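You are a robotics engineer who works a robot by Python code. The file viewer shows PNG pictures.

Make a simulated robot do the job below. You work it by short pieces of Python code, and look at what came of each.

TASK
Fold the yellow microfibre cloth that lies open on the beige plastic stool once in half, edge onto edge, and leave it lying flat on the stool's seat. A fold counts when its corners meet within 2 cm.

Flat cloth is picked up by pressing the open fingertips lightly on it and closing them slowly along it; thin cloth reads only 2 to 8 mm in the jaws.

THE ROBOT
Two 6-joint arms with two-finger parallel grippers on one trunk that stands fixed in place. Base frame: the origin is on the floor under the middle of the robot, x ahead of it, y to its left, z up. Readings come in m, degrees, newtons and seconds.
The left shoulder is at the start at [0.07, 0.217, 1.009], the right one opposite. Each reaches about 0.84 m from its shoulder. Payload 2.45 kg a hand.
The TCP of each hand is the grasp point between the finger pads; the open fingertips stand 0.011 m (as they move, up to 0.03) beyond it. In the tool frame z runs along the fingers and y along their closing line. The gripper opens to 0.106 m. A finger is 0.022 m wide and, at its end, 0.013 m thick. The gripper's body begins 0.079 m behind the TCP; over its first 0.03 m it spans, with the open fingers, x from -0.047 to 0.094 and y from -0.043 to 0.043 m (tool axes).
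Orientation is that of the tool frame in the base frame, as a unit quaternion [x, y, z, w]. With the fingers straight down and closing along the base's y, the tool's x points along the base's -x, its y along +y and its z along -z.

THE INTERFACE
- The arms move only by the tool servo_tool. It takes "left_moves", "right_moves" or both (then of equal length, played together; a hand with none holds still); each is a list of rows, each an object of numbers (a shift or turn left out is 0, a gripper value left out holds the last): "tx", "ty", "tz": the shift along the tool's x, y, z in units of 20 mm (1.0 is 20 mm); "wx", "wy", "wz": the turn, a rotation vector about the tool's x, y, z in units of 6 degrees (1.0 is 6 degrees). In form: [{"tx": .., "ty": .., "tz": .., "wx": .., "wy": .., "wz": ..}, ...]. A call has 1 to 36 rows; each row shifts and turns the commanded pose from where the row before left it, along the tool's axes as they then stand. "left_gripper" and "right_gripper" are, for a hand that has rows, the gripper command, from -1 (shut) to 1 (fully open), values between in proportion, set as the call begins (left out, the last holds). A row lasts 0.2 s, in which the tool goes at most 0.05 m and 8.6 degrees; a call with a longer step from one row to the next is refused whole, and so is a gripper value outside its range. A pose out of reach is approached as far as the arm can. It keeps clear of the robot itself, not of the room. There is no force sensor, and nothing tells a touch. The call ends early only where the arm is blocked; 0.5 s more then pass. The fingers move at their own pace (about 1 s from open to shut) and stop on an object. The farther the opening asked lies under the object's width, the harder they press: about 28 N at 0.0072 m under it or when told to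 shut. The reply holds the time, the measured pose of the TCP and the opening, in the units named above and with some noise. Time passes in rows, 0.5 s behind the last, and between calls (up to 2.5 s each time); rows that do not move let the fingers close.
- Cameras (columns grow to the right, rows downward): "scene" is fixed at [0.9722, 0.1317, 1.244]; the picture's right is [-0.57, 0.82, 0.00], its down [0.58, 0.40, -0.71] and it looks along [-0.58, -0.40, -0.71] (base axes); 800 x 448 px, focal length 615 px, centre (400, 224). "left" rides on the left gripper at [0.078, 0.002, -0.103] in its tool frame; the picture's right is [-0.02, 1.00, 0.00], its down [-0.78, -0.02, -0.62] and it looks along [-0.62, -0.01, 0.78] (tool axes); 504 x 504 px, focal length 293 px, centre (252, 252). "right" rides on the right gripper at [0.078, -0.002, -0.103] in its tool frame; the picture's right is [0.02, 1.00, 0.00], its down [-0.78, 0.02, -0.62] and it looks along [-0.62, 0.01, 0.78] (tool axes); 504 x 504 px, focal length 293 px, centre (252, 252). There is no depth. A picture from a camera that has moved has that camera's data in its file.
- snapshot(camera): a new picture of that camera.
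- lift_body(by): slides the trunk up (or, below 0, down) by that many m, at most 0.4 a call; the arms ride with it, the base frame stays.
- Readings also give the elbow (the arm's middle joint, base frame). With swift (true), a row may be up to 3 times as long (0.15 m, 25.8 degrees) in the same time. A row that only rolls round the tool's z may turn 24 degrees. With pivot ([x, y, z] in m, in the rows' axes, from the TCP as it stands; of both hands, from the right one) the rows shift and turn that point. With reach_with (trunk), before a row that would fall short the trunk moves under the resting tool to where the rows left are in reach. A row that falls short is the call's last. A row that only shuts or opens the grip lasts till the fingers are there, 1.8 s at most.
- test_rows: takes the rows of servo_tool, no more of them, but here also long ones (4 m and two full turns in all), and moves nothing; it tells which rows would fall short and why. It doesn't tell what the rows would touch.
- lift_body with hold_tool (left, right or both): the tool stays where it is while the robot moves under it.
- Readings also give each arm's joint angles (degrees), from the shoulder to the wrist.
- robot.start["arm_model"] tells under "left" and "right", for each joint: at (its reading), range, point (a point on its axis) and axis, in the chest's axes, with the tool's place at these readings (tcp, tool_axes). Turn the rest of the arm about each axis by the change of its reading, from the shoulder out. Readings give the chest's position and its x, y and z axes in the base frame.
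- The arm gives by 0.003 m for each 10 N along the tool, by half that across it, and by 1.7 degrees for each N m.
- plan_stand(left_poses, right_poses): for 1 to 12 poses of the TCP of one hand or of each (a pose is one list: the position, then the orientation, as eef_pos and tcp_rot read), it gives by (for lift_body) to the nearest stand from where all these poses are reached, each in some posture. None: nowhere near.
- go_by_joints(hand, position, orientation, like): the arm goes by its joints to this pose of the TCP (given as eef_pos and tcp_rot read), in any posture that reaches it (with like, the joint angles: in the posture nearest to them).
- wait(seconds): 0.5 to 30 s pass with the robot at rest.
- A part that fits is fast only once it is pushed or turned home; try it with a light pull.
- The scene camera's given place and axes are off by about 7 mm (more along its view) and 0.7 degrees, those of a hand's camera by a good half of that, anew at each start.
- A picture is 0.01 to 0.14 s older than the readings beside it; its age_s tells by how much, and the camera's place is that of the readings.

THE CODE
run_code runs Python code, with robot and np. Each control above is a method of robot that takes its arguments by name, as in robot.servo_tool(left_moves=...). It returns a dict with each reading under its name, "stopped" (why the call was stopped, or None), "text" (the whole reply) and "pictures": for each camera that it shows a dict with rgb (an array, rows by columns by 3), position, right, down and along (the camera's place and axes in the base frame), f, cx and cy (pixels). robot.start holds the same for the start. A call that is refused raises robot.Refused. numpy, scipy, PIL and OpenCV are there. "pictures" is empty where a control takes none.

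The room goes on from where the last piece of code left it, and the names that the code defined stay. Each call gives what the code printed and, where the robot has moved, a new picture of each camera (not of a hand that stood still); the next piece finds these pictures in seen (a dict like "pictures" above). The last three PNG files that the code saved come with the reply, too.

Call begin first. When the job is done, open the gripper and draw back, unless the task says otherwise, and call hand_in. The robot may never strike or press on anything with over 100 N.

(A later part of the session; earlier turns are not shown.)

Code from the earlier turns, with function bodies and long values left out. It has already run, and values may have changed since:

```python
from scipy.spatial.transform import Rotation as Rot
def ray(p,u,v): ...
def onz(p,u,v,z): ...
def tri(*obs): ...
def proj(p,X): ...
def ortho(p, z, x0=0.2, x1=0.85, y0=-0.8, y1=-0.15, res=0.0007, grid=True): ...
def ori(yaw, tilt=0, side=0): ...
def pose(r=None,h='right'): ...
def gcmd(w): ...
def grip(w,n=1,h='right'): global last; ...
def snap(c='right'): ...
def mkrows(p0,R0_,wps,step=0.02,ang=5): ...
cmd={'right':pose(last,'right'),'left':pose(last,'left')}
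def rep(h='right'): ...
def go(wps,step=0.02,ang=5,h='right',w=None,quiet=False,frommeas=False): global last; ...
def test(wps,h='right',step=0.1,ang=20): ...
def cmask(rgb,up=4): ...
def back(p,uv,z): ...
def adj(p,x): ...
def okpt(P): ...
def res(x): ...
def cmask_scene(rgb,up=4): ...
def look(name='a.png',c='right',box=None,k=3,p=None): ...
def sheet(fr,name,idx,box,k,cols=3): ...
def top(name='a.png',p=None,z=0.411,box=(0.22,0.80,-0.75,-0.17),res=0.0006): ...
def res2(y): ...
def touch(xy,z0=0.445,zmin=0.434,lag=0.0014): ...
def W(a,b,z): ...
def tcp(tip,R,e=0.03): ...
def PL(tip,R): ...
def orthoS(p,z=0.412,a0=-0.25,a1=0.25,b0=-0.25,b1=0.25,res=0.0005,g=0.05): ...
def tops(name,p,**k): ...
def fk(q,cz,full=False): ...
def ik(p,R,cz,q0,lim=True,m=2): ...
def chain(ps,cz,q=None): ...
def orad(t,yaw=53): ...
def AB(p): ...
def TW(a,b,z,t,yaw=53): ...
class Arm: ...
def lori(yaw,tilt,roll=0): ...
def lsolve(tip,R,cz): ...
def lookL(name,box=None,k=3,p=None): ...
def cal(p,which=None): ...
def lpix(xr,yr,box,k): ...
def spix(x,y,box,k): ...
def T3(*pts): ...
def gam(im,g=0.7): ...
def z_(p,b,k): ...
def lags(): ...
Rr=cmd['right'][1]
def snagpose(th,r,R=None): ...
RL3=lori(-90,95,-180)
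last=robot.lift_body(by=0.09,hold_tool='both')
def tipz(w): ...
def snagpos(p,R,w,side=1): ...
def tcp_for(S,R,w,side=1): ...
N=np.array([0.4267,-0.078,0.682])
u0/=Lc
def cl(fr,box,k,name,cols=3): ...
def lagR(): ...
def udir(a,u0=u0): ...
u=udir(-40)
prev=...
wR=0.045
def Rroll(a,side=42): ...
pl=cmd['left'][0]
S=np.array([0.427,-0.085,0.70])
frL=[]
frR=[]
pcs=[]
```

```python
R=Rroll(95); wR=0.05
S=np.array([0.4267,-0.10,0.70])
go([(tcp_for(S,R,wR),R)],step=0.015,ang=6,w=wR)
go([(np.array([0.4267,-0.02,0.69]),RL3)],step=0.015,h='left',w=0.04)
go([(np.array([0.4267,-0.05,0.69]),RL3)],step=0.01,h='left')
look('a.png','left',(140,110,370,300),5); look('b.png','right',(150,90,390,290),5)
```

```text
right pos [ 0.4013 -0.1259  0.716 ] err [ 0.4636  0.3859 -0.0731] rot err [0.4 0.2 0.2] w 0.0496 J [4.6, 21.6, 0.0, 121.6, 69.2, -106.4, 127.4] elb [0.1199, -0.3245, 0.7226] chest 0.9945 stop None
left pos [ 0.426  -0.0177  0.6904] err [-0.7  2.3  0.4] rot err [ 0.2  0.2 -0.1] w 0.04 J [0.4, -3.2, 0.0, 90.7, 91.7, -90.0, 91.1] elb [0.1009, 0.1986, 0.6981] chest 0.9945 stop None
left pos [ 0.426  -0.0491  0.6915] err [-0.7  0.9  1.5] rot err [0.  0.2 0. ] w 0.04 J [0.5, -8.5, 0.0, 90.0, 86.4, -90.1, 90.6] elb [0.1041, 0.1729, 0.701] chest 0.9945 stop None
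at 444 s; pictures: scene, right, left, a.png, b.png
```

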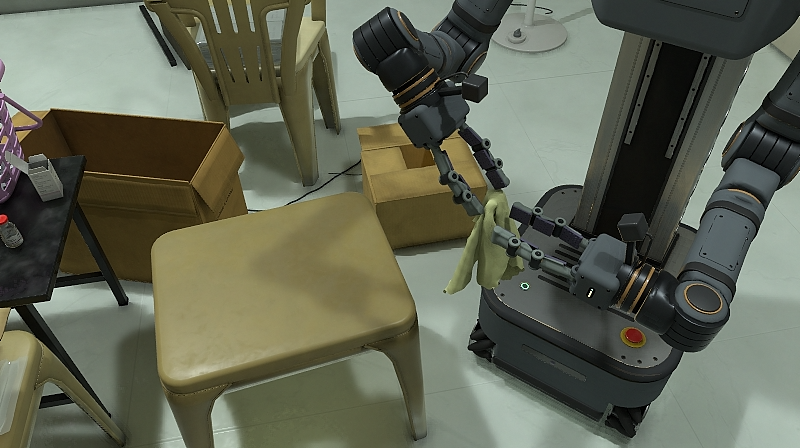

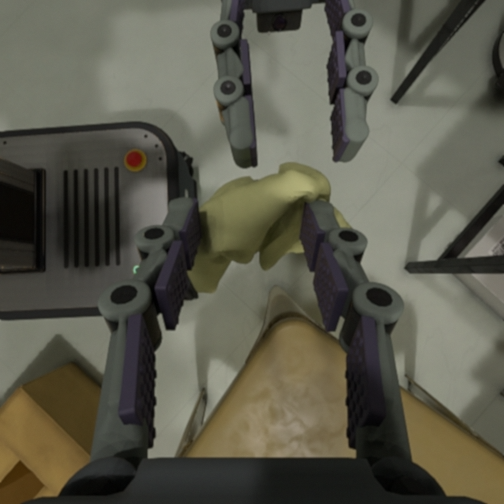

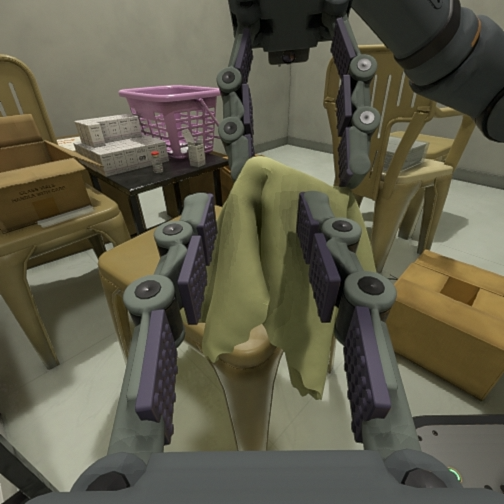

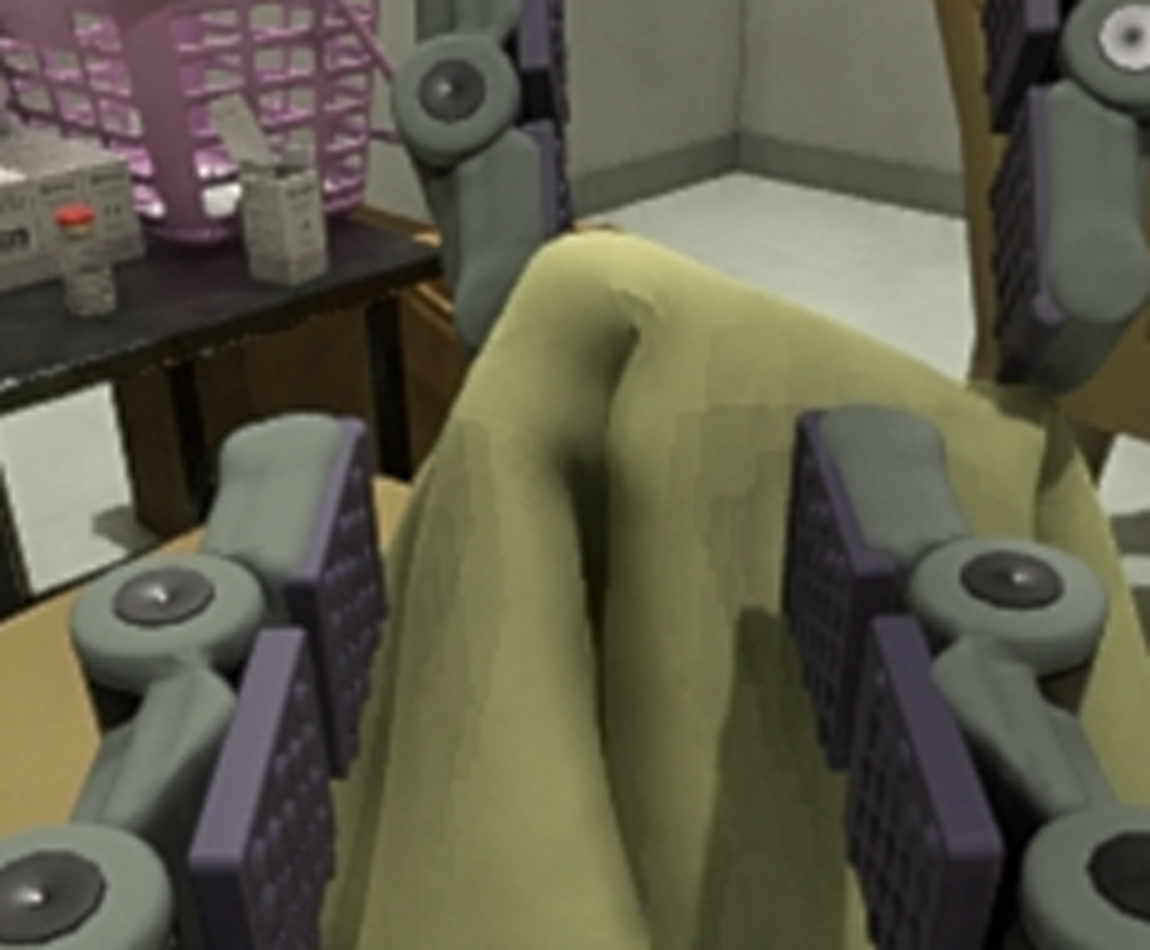

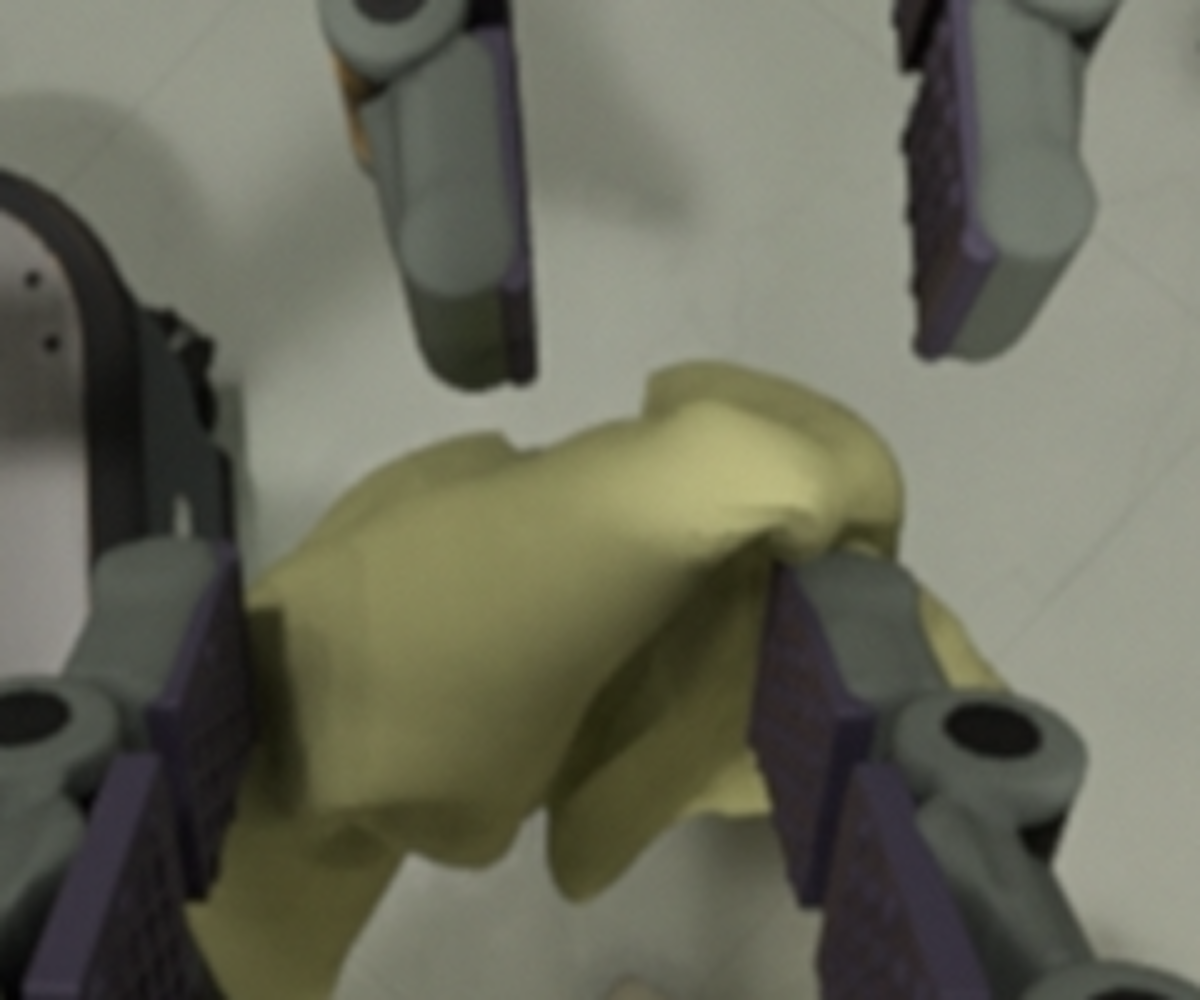

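```python
def corners(h,w=None):
    p,R=pose(last,h); w=last[h+'_gripper_width'] if w is None else w
    return np.array([p+R.apply([sx*0.011,sy*w/2,tipz(w)]) for sy in (1,-1) for sx in (1,-1)])
def pj(p,X):
    d=np.atleast_2d(X)-np.array(p['position']); z=d@np.array(p['along'])
    return np.c_[p['cx']+p['f']*(d@np.array(p['right']))/z,p['cy']+p['f']*(d@np.array(p['down']))/z]
pL=snap('left');pR=snap('right')
for nm,p in (('Lcam',pL),('Rcam',pR)):
    for h in ('left','right'):
        print(nm,h,pj(p,corners(h)).round(1).tolist())
print(corners('left'),corners('right'))
```

```text
Lcam left [[288.1, 186.3], [285.8, 223.3], [208.5, 187.9], [213.0, 224.7]]
Lcam right [[247.2, 181.8], [251.1, 194.9], [335.7, 177.0], [329.4, 191.1]]
Rcam left [[259.5, 144.5], [260.4, 164.7], [342.2, 139.1], [332.2, 160.3]]
Rcam right [[303.8, 187.9], [298.5, 225.1], [203.9, 185.9], [207.2, 223.4]]
[[ 0.4061 -0.078   0.7051]
 [ 0.406  -0.08    0.6832]
 [ 0.4461 -0.078   0.705 ]
 [ 0.446  -0.0799  0.6831]] [[ 0.427  -0.0994  0.7   ]
 [ 0.4251 -0.1156  0.6853]
 [ 0.3776 -0.0963  0.703 ]
 [ 0.3757 -0.1125  0.6883]]
at 444 s; pictures: none, as the robot has not moved
```

```python
S=np.array([0.4227,-0.088,0.695])
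go([(tcp_for(S,R,wR),R)],step=0.006)
f1=snap('right')['rgb'];g1=snap('left')['rgb']
S=np.array([0.4227,-0.079,0.695])
go([(tcp_for(S,R,wR),R)],step=0.005); rep('left')
cl([f1,snap('right')['rgb']],(170,120,390,280),3.3,'b.png',2); cl([g1,snap('left')['rgb']],(160,130,380,290),3.3,'a.png',2)
```

```text
right pos [ 0.3956 -0.1152  0.7111] err [-1.2364 -0.9141  0.0269] rot err [0.3 0.1 0.1] w 0.0496 J [3.7, 17.2, 0.0, 122.5, 65.2, -108.3, 126.7] elb [0.1174, -0.3068, 0.7159] chest 0.9945 stop None
right pos [ 0.3966 -0.1068  0.7105] err [-0.2364 -1.5141 -0.5731] rot err [0.3 0.1 0.1] w 0.0496 J [4.0, 13.6, 0.0, 122.8, 62.0, -110.3, 126.2] elb [0.1204, -0.286, 0.7046] chest 0.9945 stop None
left pos [ 0.4262 -0.0491  0.6916] err [-0.5  0.9  1.6] rot err [ 0.2  0.2 -0.2] w 0.04 J [0.5, -8.5, 0.0, 90.0, 86.4, -90.0, 90.6] elb [0.1041, 0.1729, 0.701] chest 0.9945 stop None
at 447 s; pictures: scene, right, b.png, a.png
```

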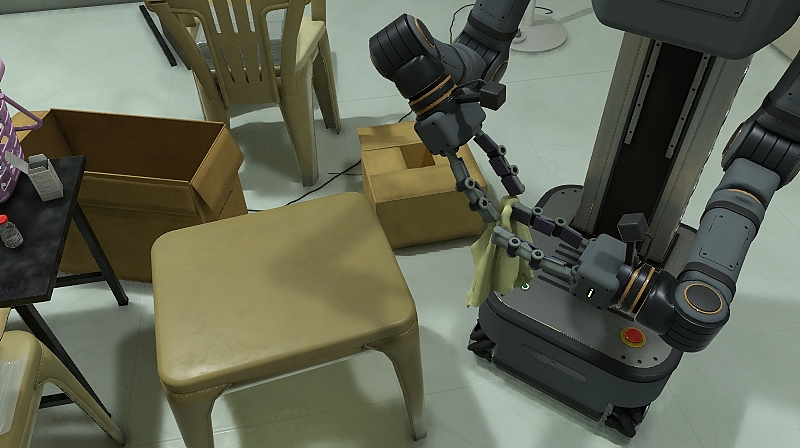

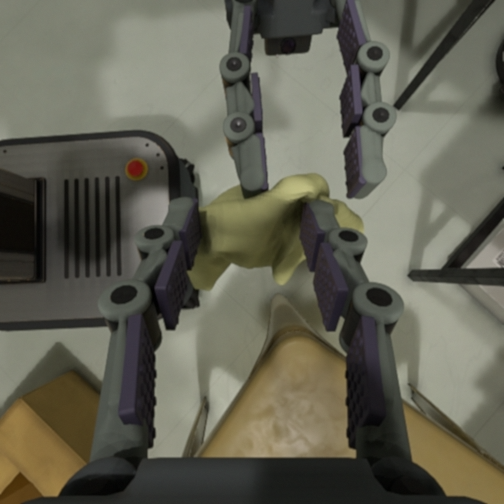

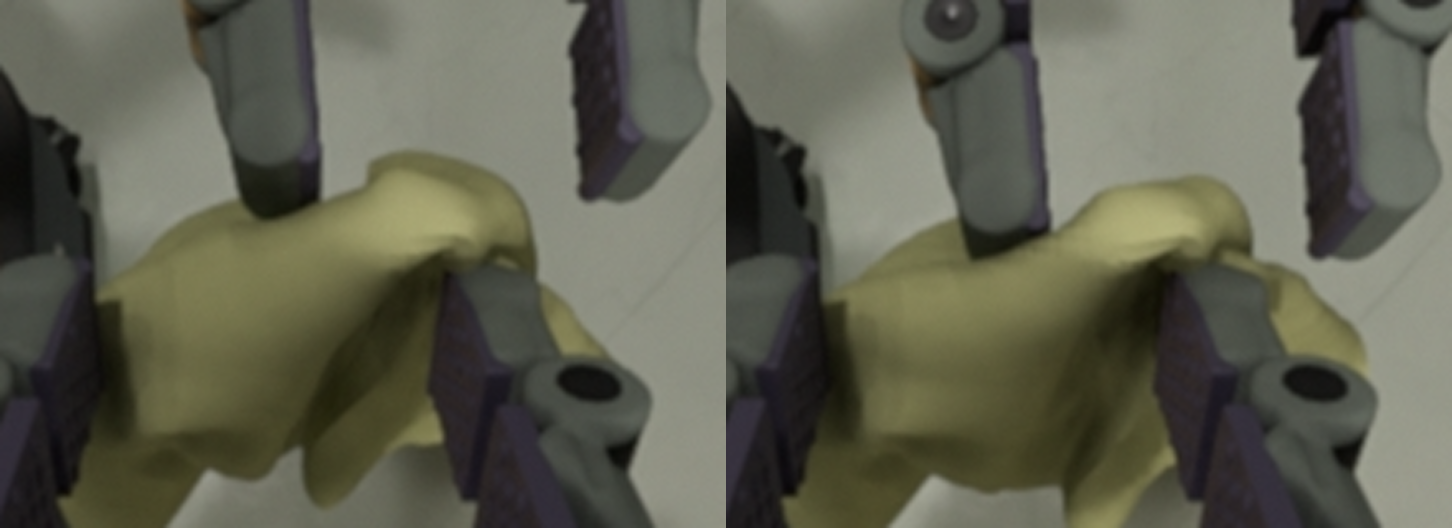

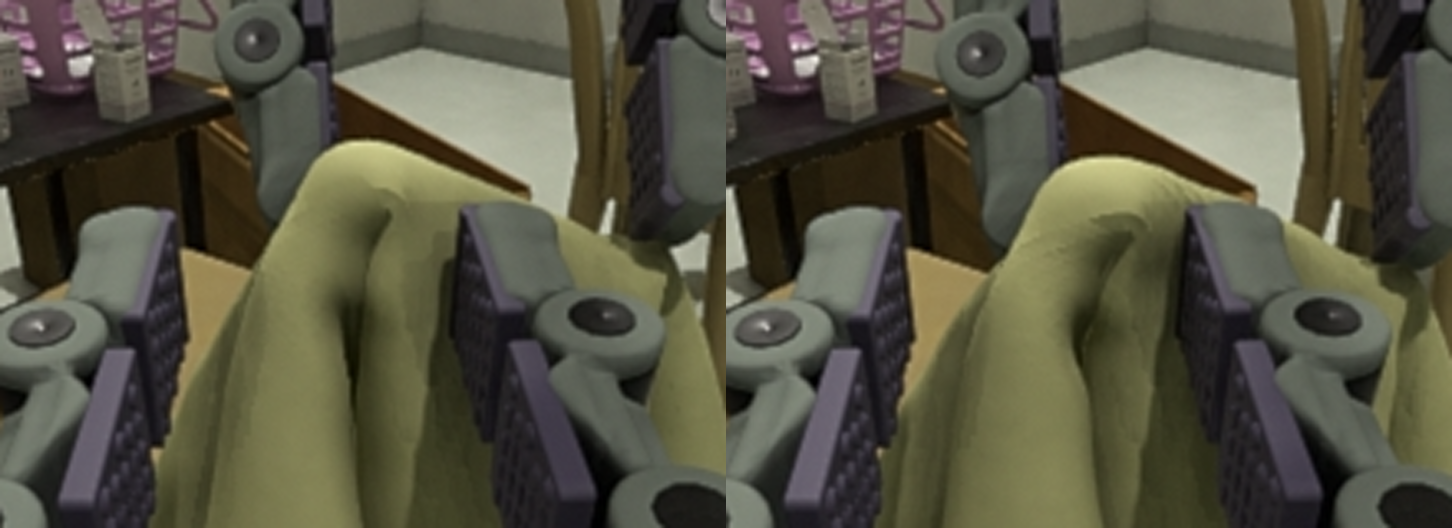

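```python
S=np.array([0.4227,-0.0755,0.691])
go([(tcp_for(S,R,wR),R)],step=0.005)
L0=pose(last,'left')[0].copy()
fr=[snap('right')['rgb']];fl=[snap('left')['rgb']]
for w in [0.03,0.02,0.012,0.0]:
    grip(w,2,'left'); print(last['left_gripper_width'],lags())
    if w in (0.02,0.012,0.0): fr.append(snap('right')['rgb']);fl.append(snap('left')['rgb'])
cl(fr,(170,120,390,280),3.3,'b.png',2); cl(fl,(160,130,380,290),3.3,'a.png',2)
```

```text
right pos [ 0.3977 -0.103   0.7067] err [ 0.8636 -1.2141 -0.3731] rot err [0.3 0.1 0.1] w 0.0496 J [3.7, 12.2, 0.0, 122.4, 60.4, -110.7, 125.2] elb [0.1157, -0.2763, 0.7068] chest 0.9945 stop None
0.0297 (array([-1.1,  0.7,  0.3]), array([-0.7,  0. ,  0. ]))
0.0197 (array([-1.1,  0.8,  0.3]), array([ 0. , -0.3,  0.1]))
0.0104 (array([-1.2,  0.9,  0.2]), array([-1.2,  1.4, -0.2]))
0.007 (array([-0.8,  1.1,  0.4]), array([-1. ,  1.4, -0.2]))
at 455 s; pictures: scene, right, left, b.png, a.png
```

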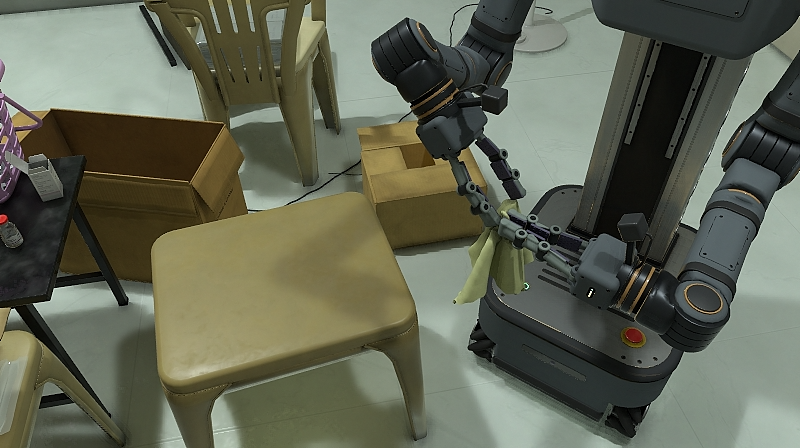

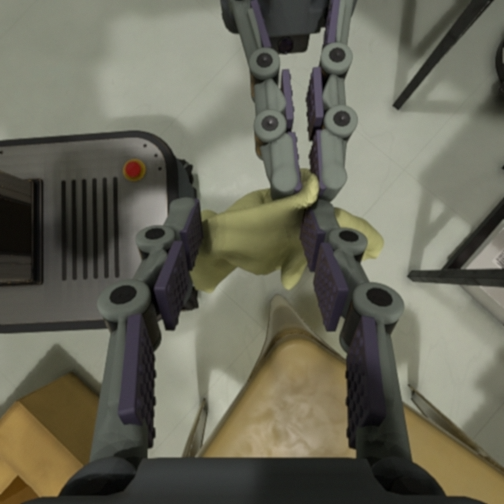

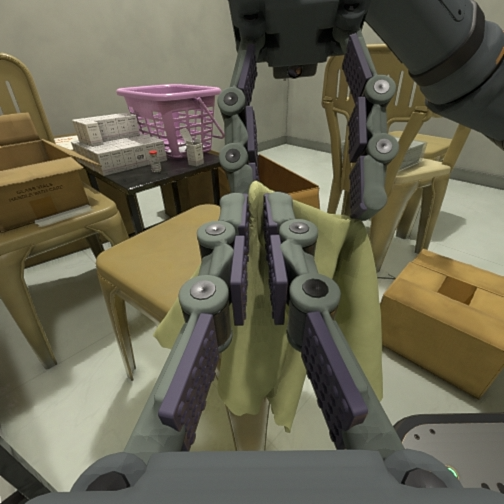

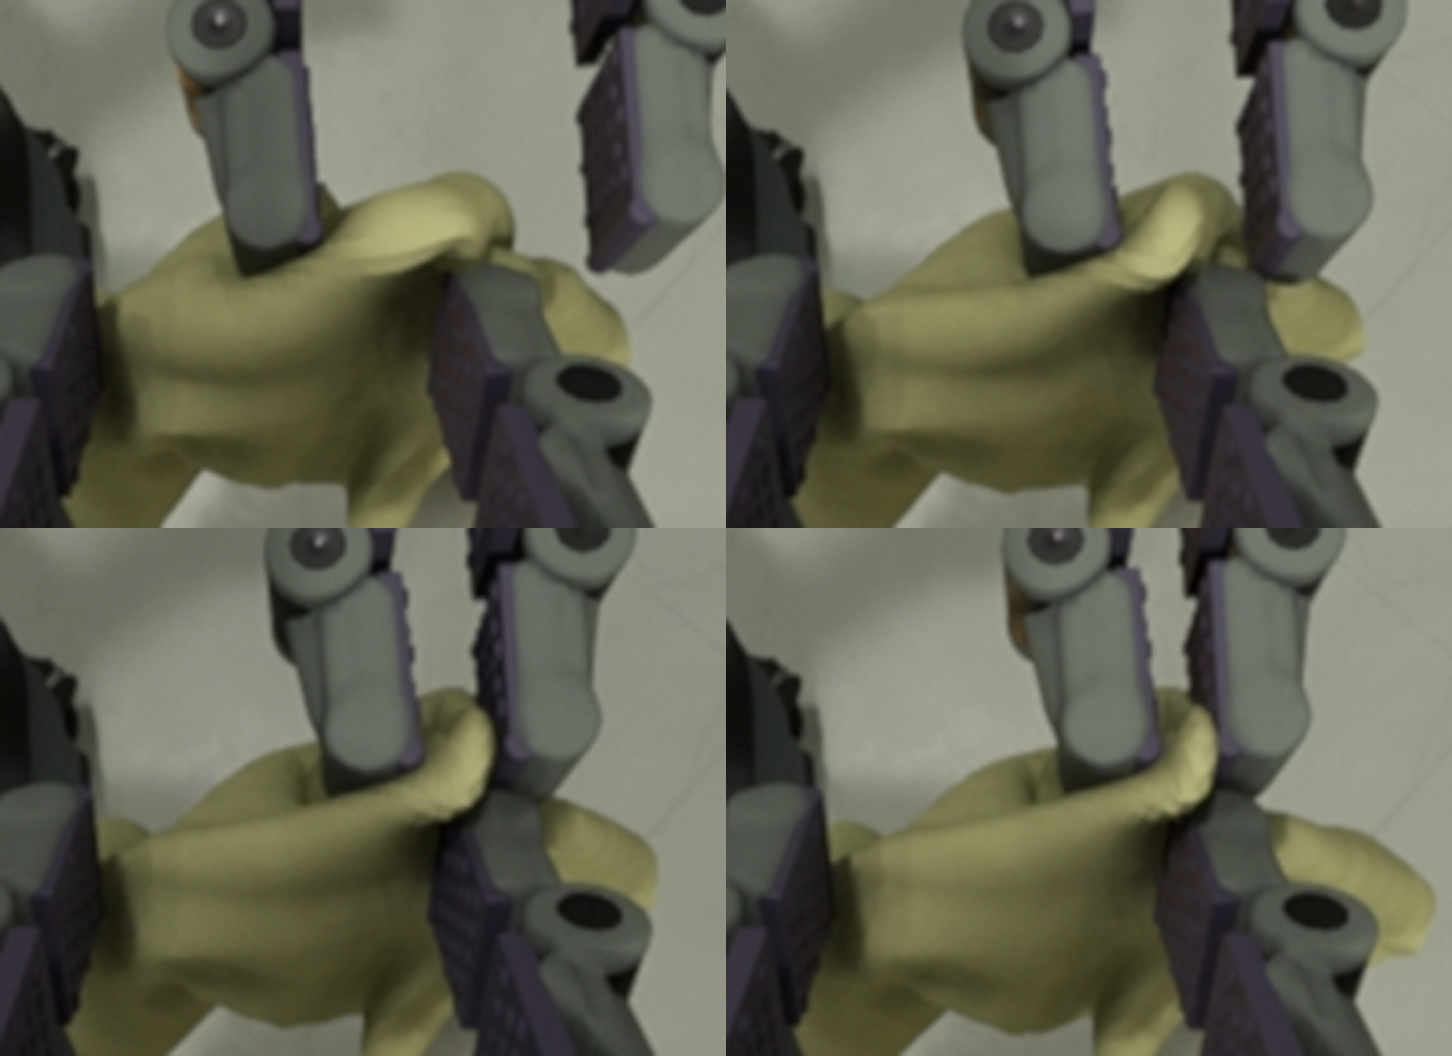

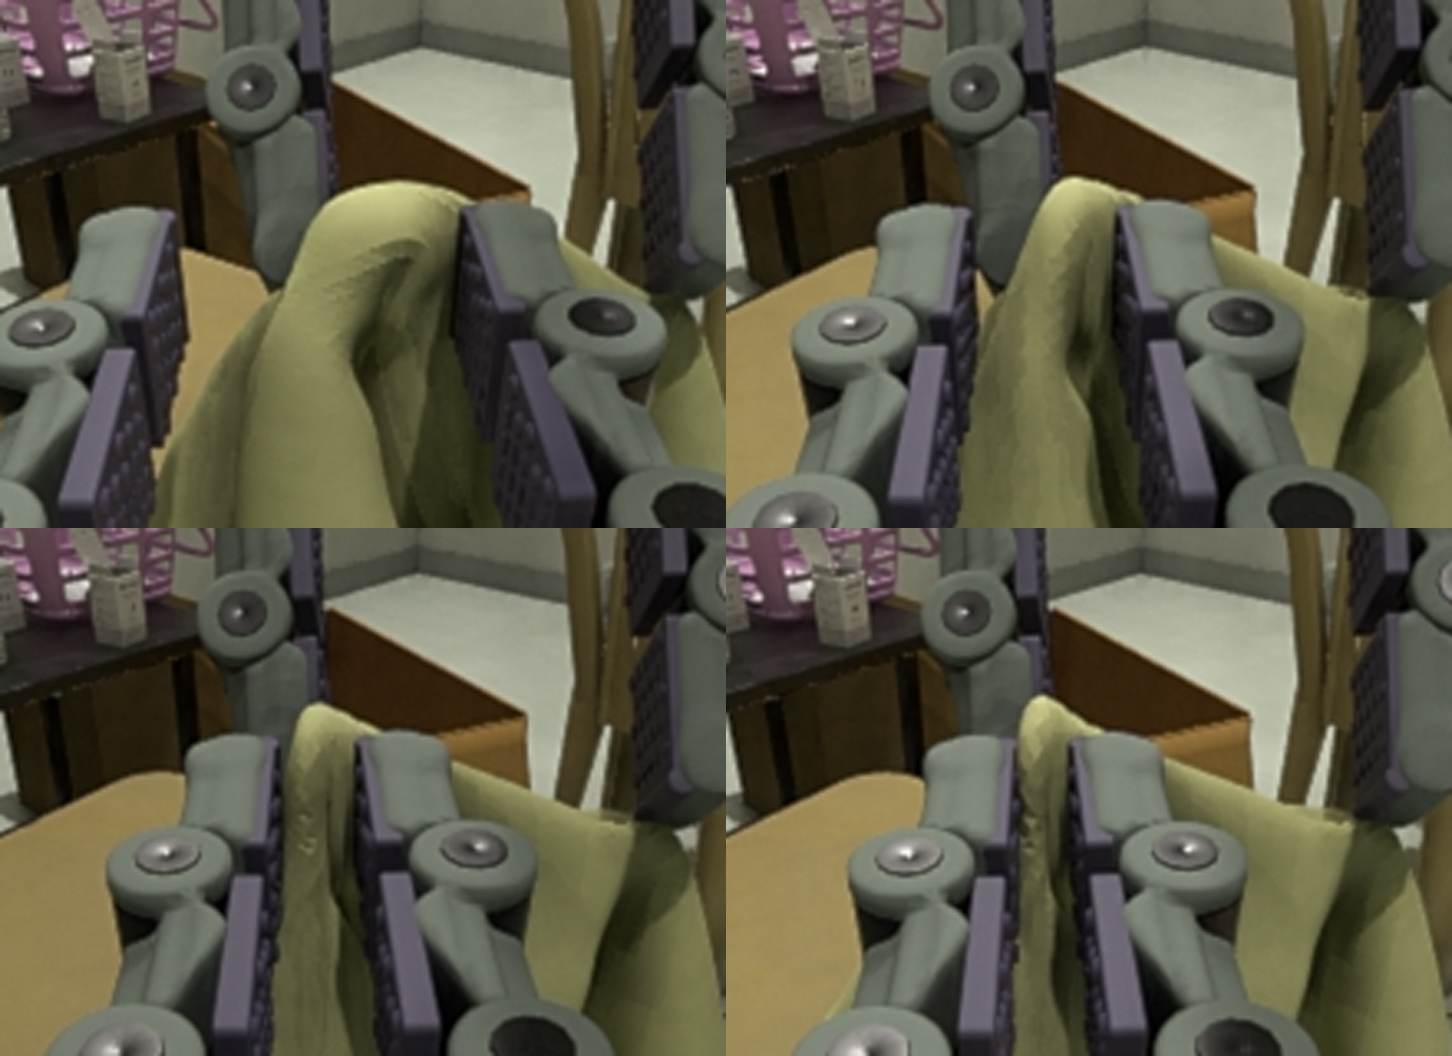

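```python
S0=S.copy(); zr=R.apply([0,0,1])
fr=[];fl=[]
def mv(d,step=0.004,pic=True):
    go([(tcp_for(S0+np.array(d),R,wR),R)],step=step,quiet=True)
    print((np.array(d)*1000).round(1),round(np.linalg.norm(lagR()),1),lags(),last['left_gripper_width'],last['right_gripper_width'],last['stopped'])
    if pic: fr.append(snap('right')['rgb']);fl.append(snap('left')['rgb'])
    return np.linalg.norm(lagR())
for d in [(0.007,-0.004,0.002),(-0.008,-0.004,0.002)]: mv(d)
prev=0
for k in np.arange(0.008,0.04,0.005):
    l=mv(-zr*k)
    if l<prev-2.5 or l>9.5: break
    prev=l
cl(fr,(200,120,380,260),2.7,'b.png',3); cl(fl,(180,130,360,270),2.7,'a.png',3)
```

```text
[ 7. -4.  2.] 1.6 (array([ 1. , -0.1,  1.2]), array([ 0.6, -1. ,  1.2])) 0.006 0.0492 None
[-8. -4.  2.] 4.7 (array([-4.7, -0.2,  0.8]), array([-3.7,  0.3, -0.6])) 0.0048 0.0516 None
[ 0.  -5.4  5.9] 3.1 (array([-1.6, -0.1,  2.7]), array([-1.1, -0.8,  1.7])) 0.0048 0.0498 None
[ 0.  -8.7  9.7] 5.3 (array([-0.8, -2.1,  4.8]), array([-1.5, -2.8,  3.6])) 0.0048 0.0498 None
[  0.  -12.   13.4] 6.1 (array([-1.8, -2.3,  5.3]), array([-1.1, -4.5,  5.5])) 0.0048 0.0497 None
[  0.  -15.4  17.1] 1.2 (array([-0.7,  0.4,  0.9]), array([-1.4,  0.8,  0. ])) 0.004 0.0497 None
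at 463 s; pictures: scene, right, b.png, a.png
```

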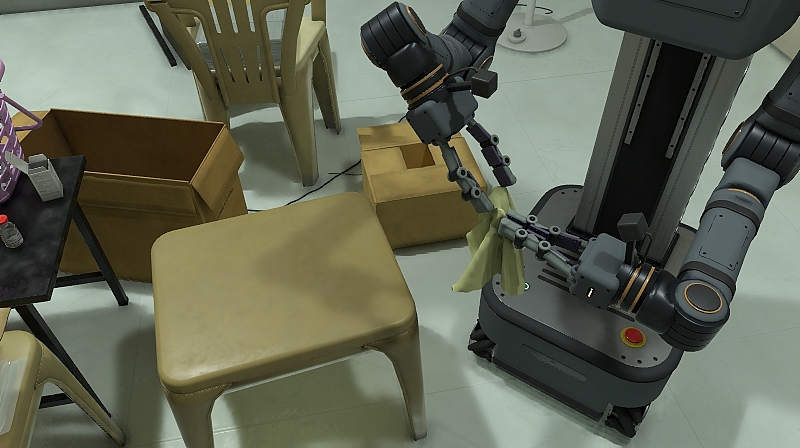

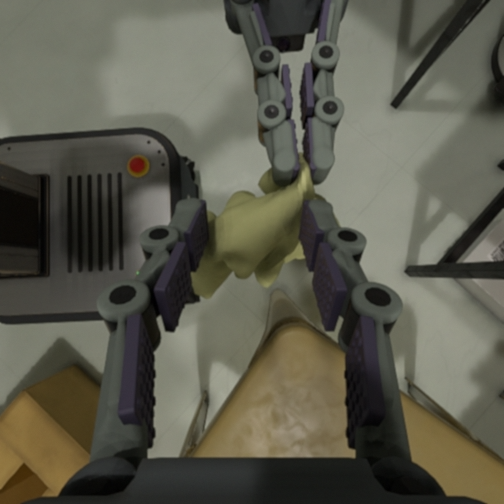

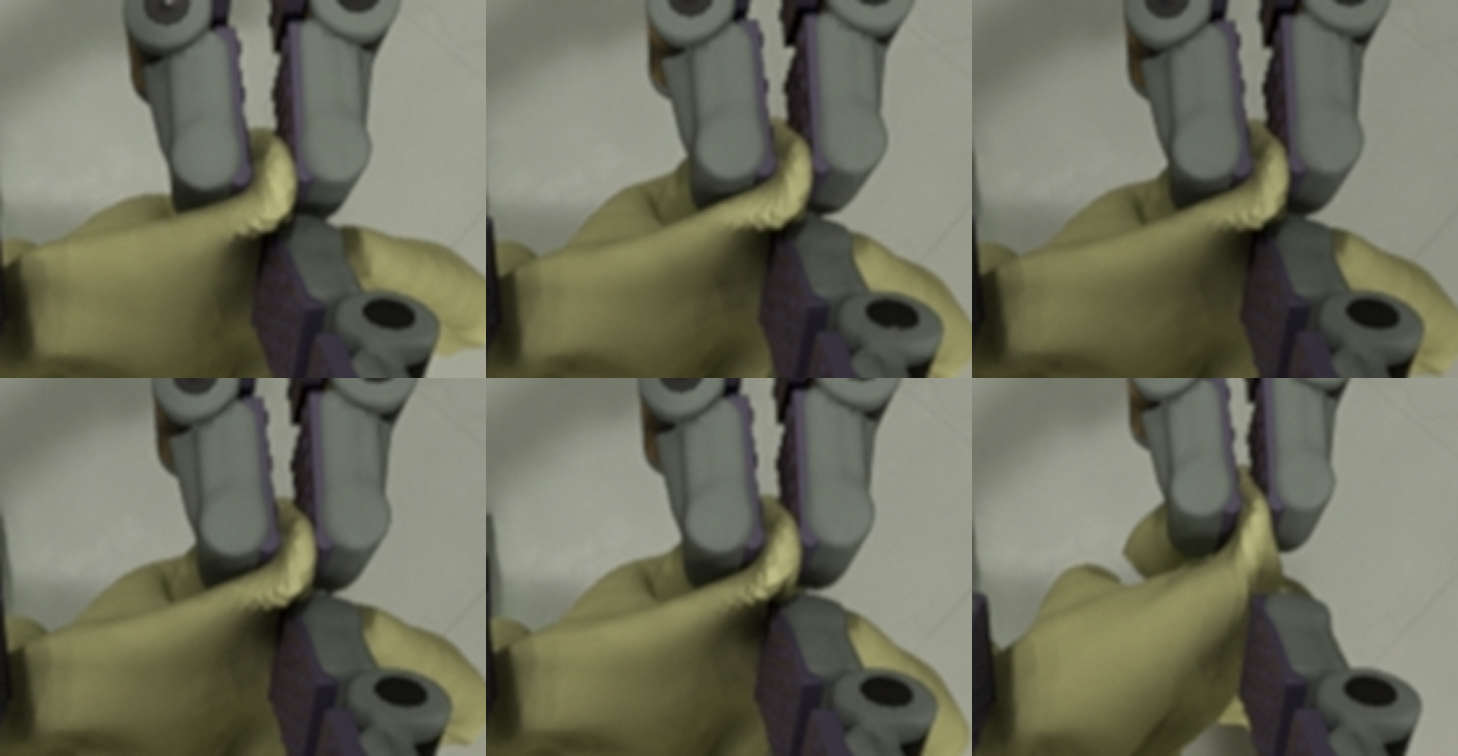

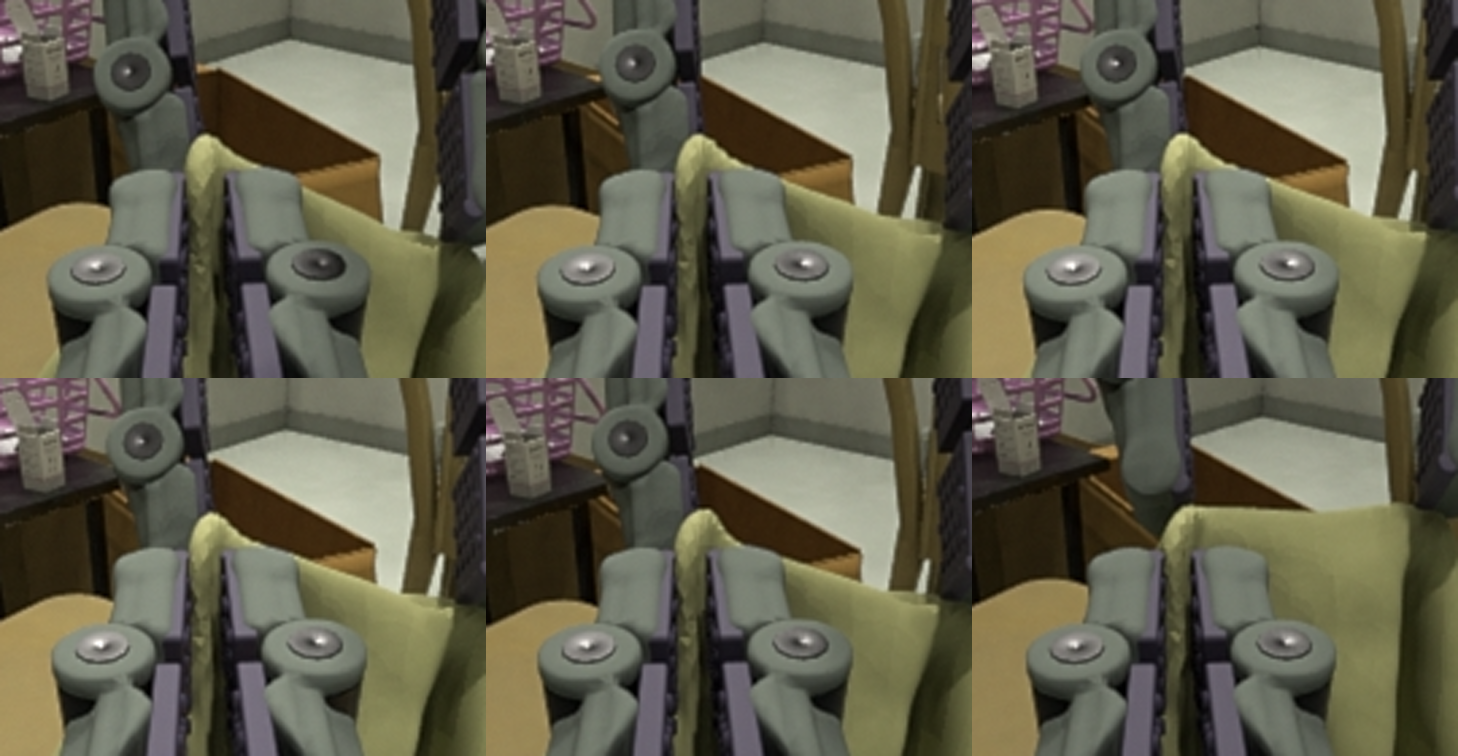

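```python
look('c.png','left',(180,110,380,280),5)
for w in [0.012,0.025,0.04]: grip(w,2,'left')
go([(np.array([0.4267,-0.015,0.69]),RL3)],step=0.01,h='left',w=0.05)
grip(0.05,4,'left')
look('a.png','left',(140,80,420,420),3.5); look('b.png','right',(120,110,390,330),4)
```

```text
left pos [ 0.4257 -0.0146  0.6915] err [-1.   0.4  1.5] rot err [-0.   0.5 -0.1] w 0.0495 J [0.4, -2.7, 0.0, 90.6, 92.5, -90.0, 91.3] elb [0.1055, 0.2028, 0.6981] chest 0.9945 stop None
at 472 s; pictures: scene, left, c.png, a.png, b.png
```

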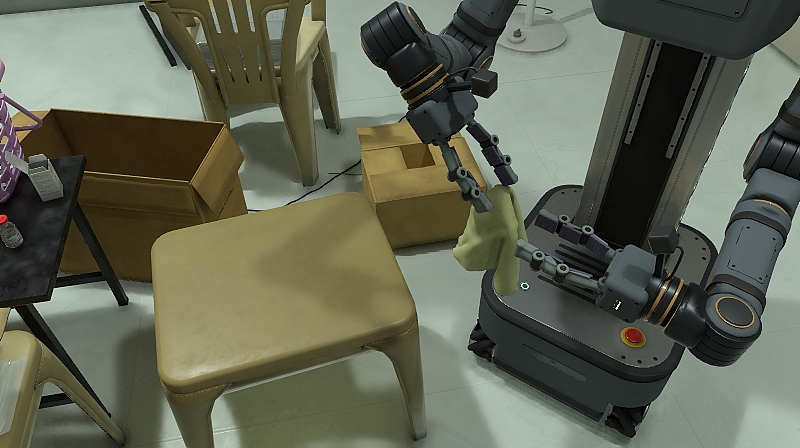

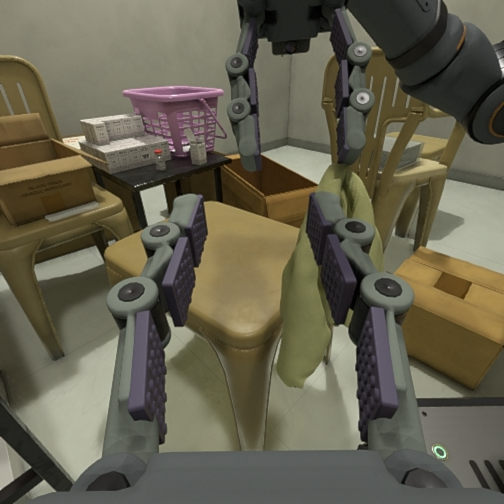

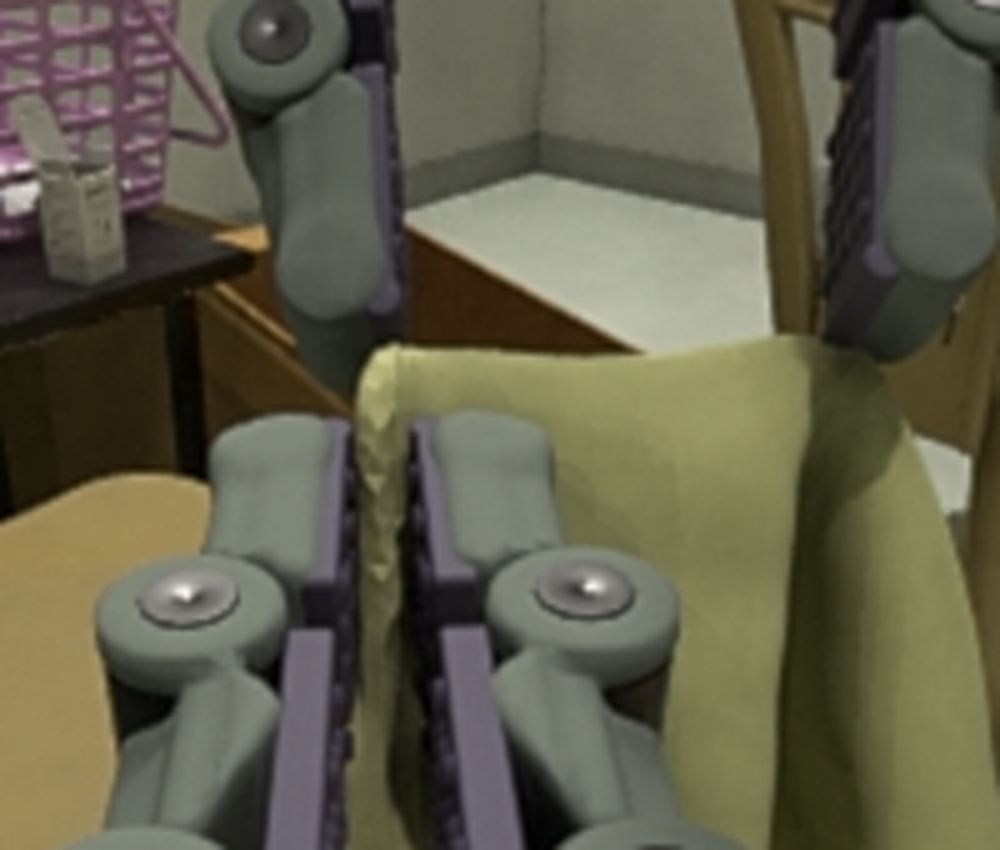

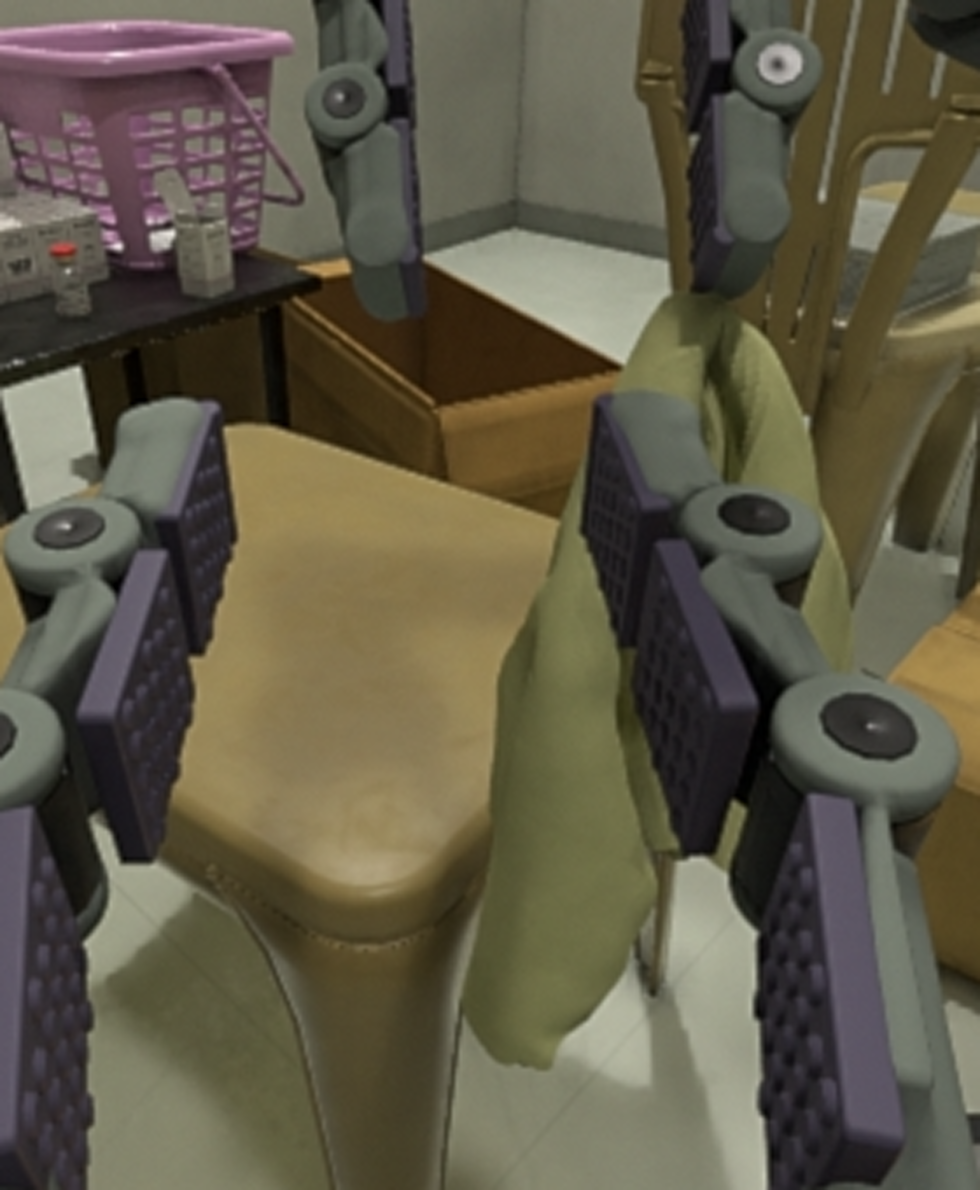

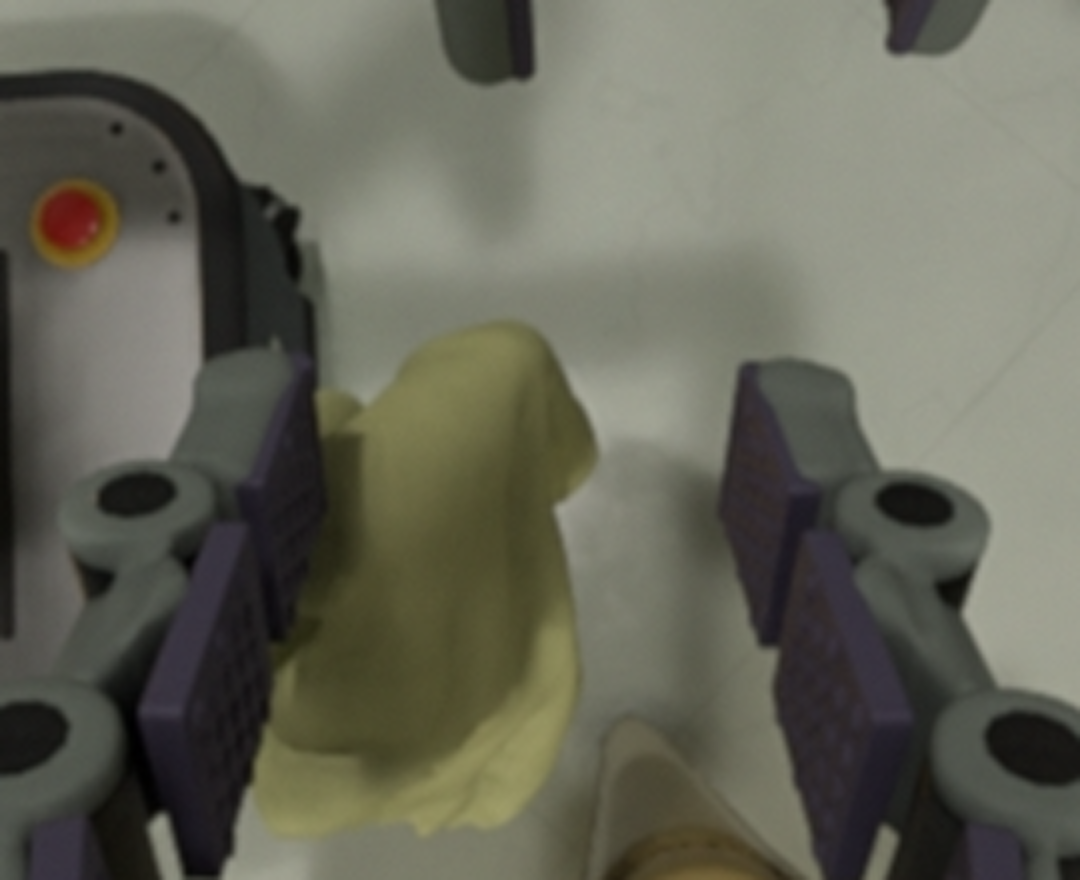

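```python
S=np.array([0.4267,-0.115,0.70])
wps=[]
for a in [95,60,30,0,-30,-60,-90]:
    Ra=Rroll(a); wps.append((tcp_for(S+np.array([0,-0.01,0]),Ra,wR,-1),Ra))
print(test(wps,'right',0.015,6))
go(wps,step=0.015,ang=6)
R=Rroll(-90)
go([(tcp_for(np.array([0.4267,-0.10,0.70]),R,wR,-1),R)],step=0.01)
look('a.png','left',(140,110,370,330),5); look('b.png','right',(110,110,370,330),4)
```

```text
every row is in reach
None
right pos [ 0.4022 -0.1534  0.7156] err [ 0.5    -0.4637  1.0129] rot err [ 0.1  0.2 -0. ] w 0.0497 J [3.7, 30.6, 0.0, 120.1, 76.5, -101.0, -58.3] elb [0.1148, -0.3665, 0.7429] chest 0.9945 stop None
right pos [ 0.4032 -0.1283  0.7135] err [ 1.5    -0.3637 -1.0871] rot err [0.3 0.3 0. ] w 0.0497 J [4.7, 21.6, 0.0, 121.1, 69.0, -106.4, -57.9] elb [0.1224, -0.3251, 0.7215] chest 0.9945 stop None
at 482 s; pictures: scene, right, a.png, b.png
```

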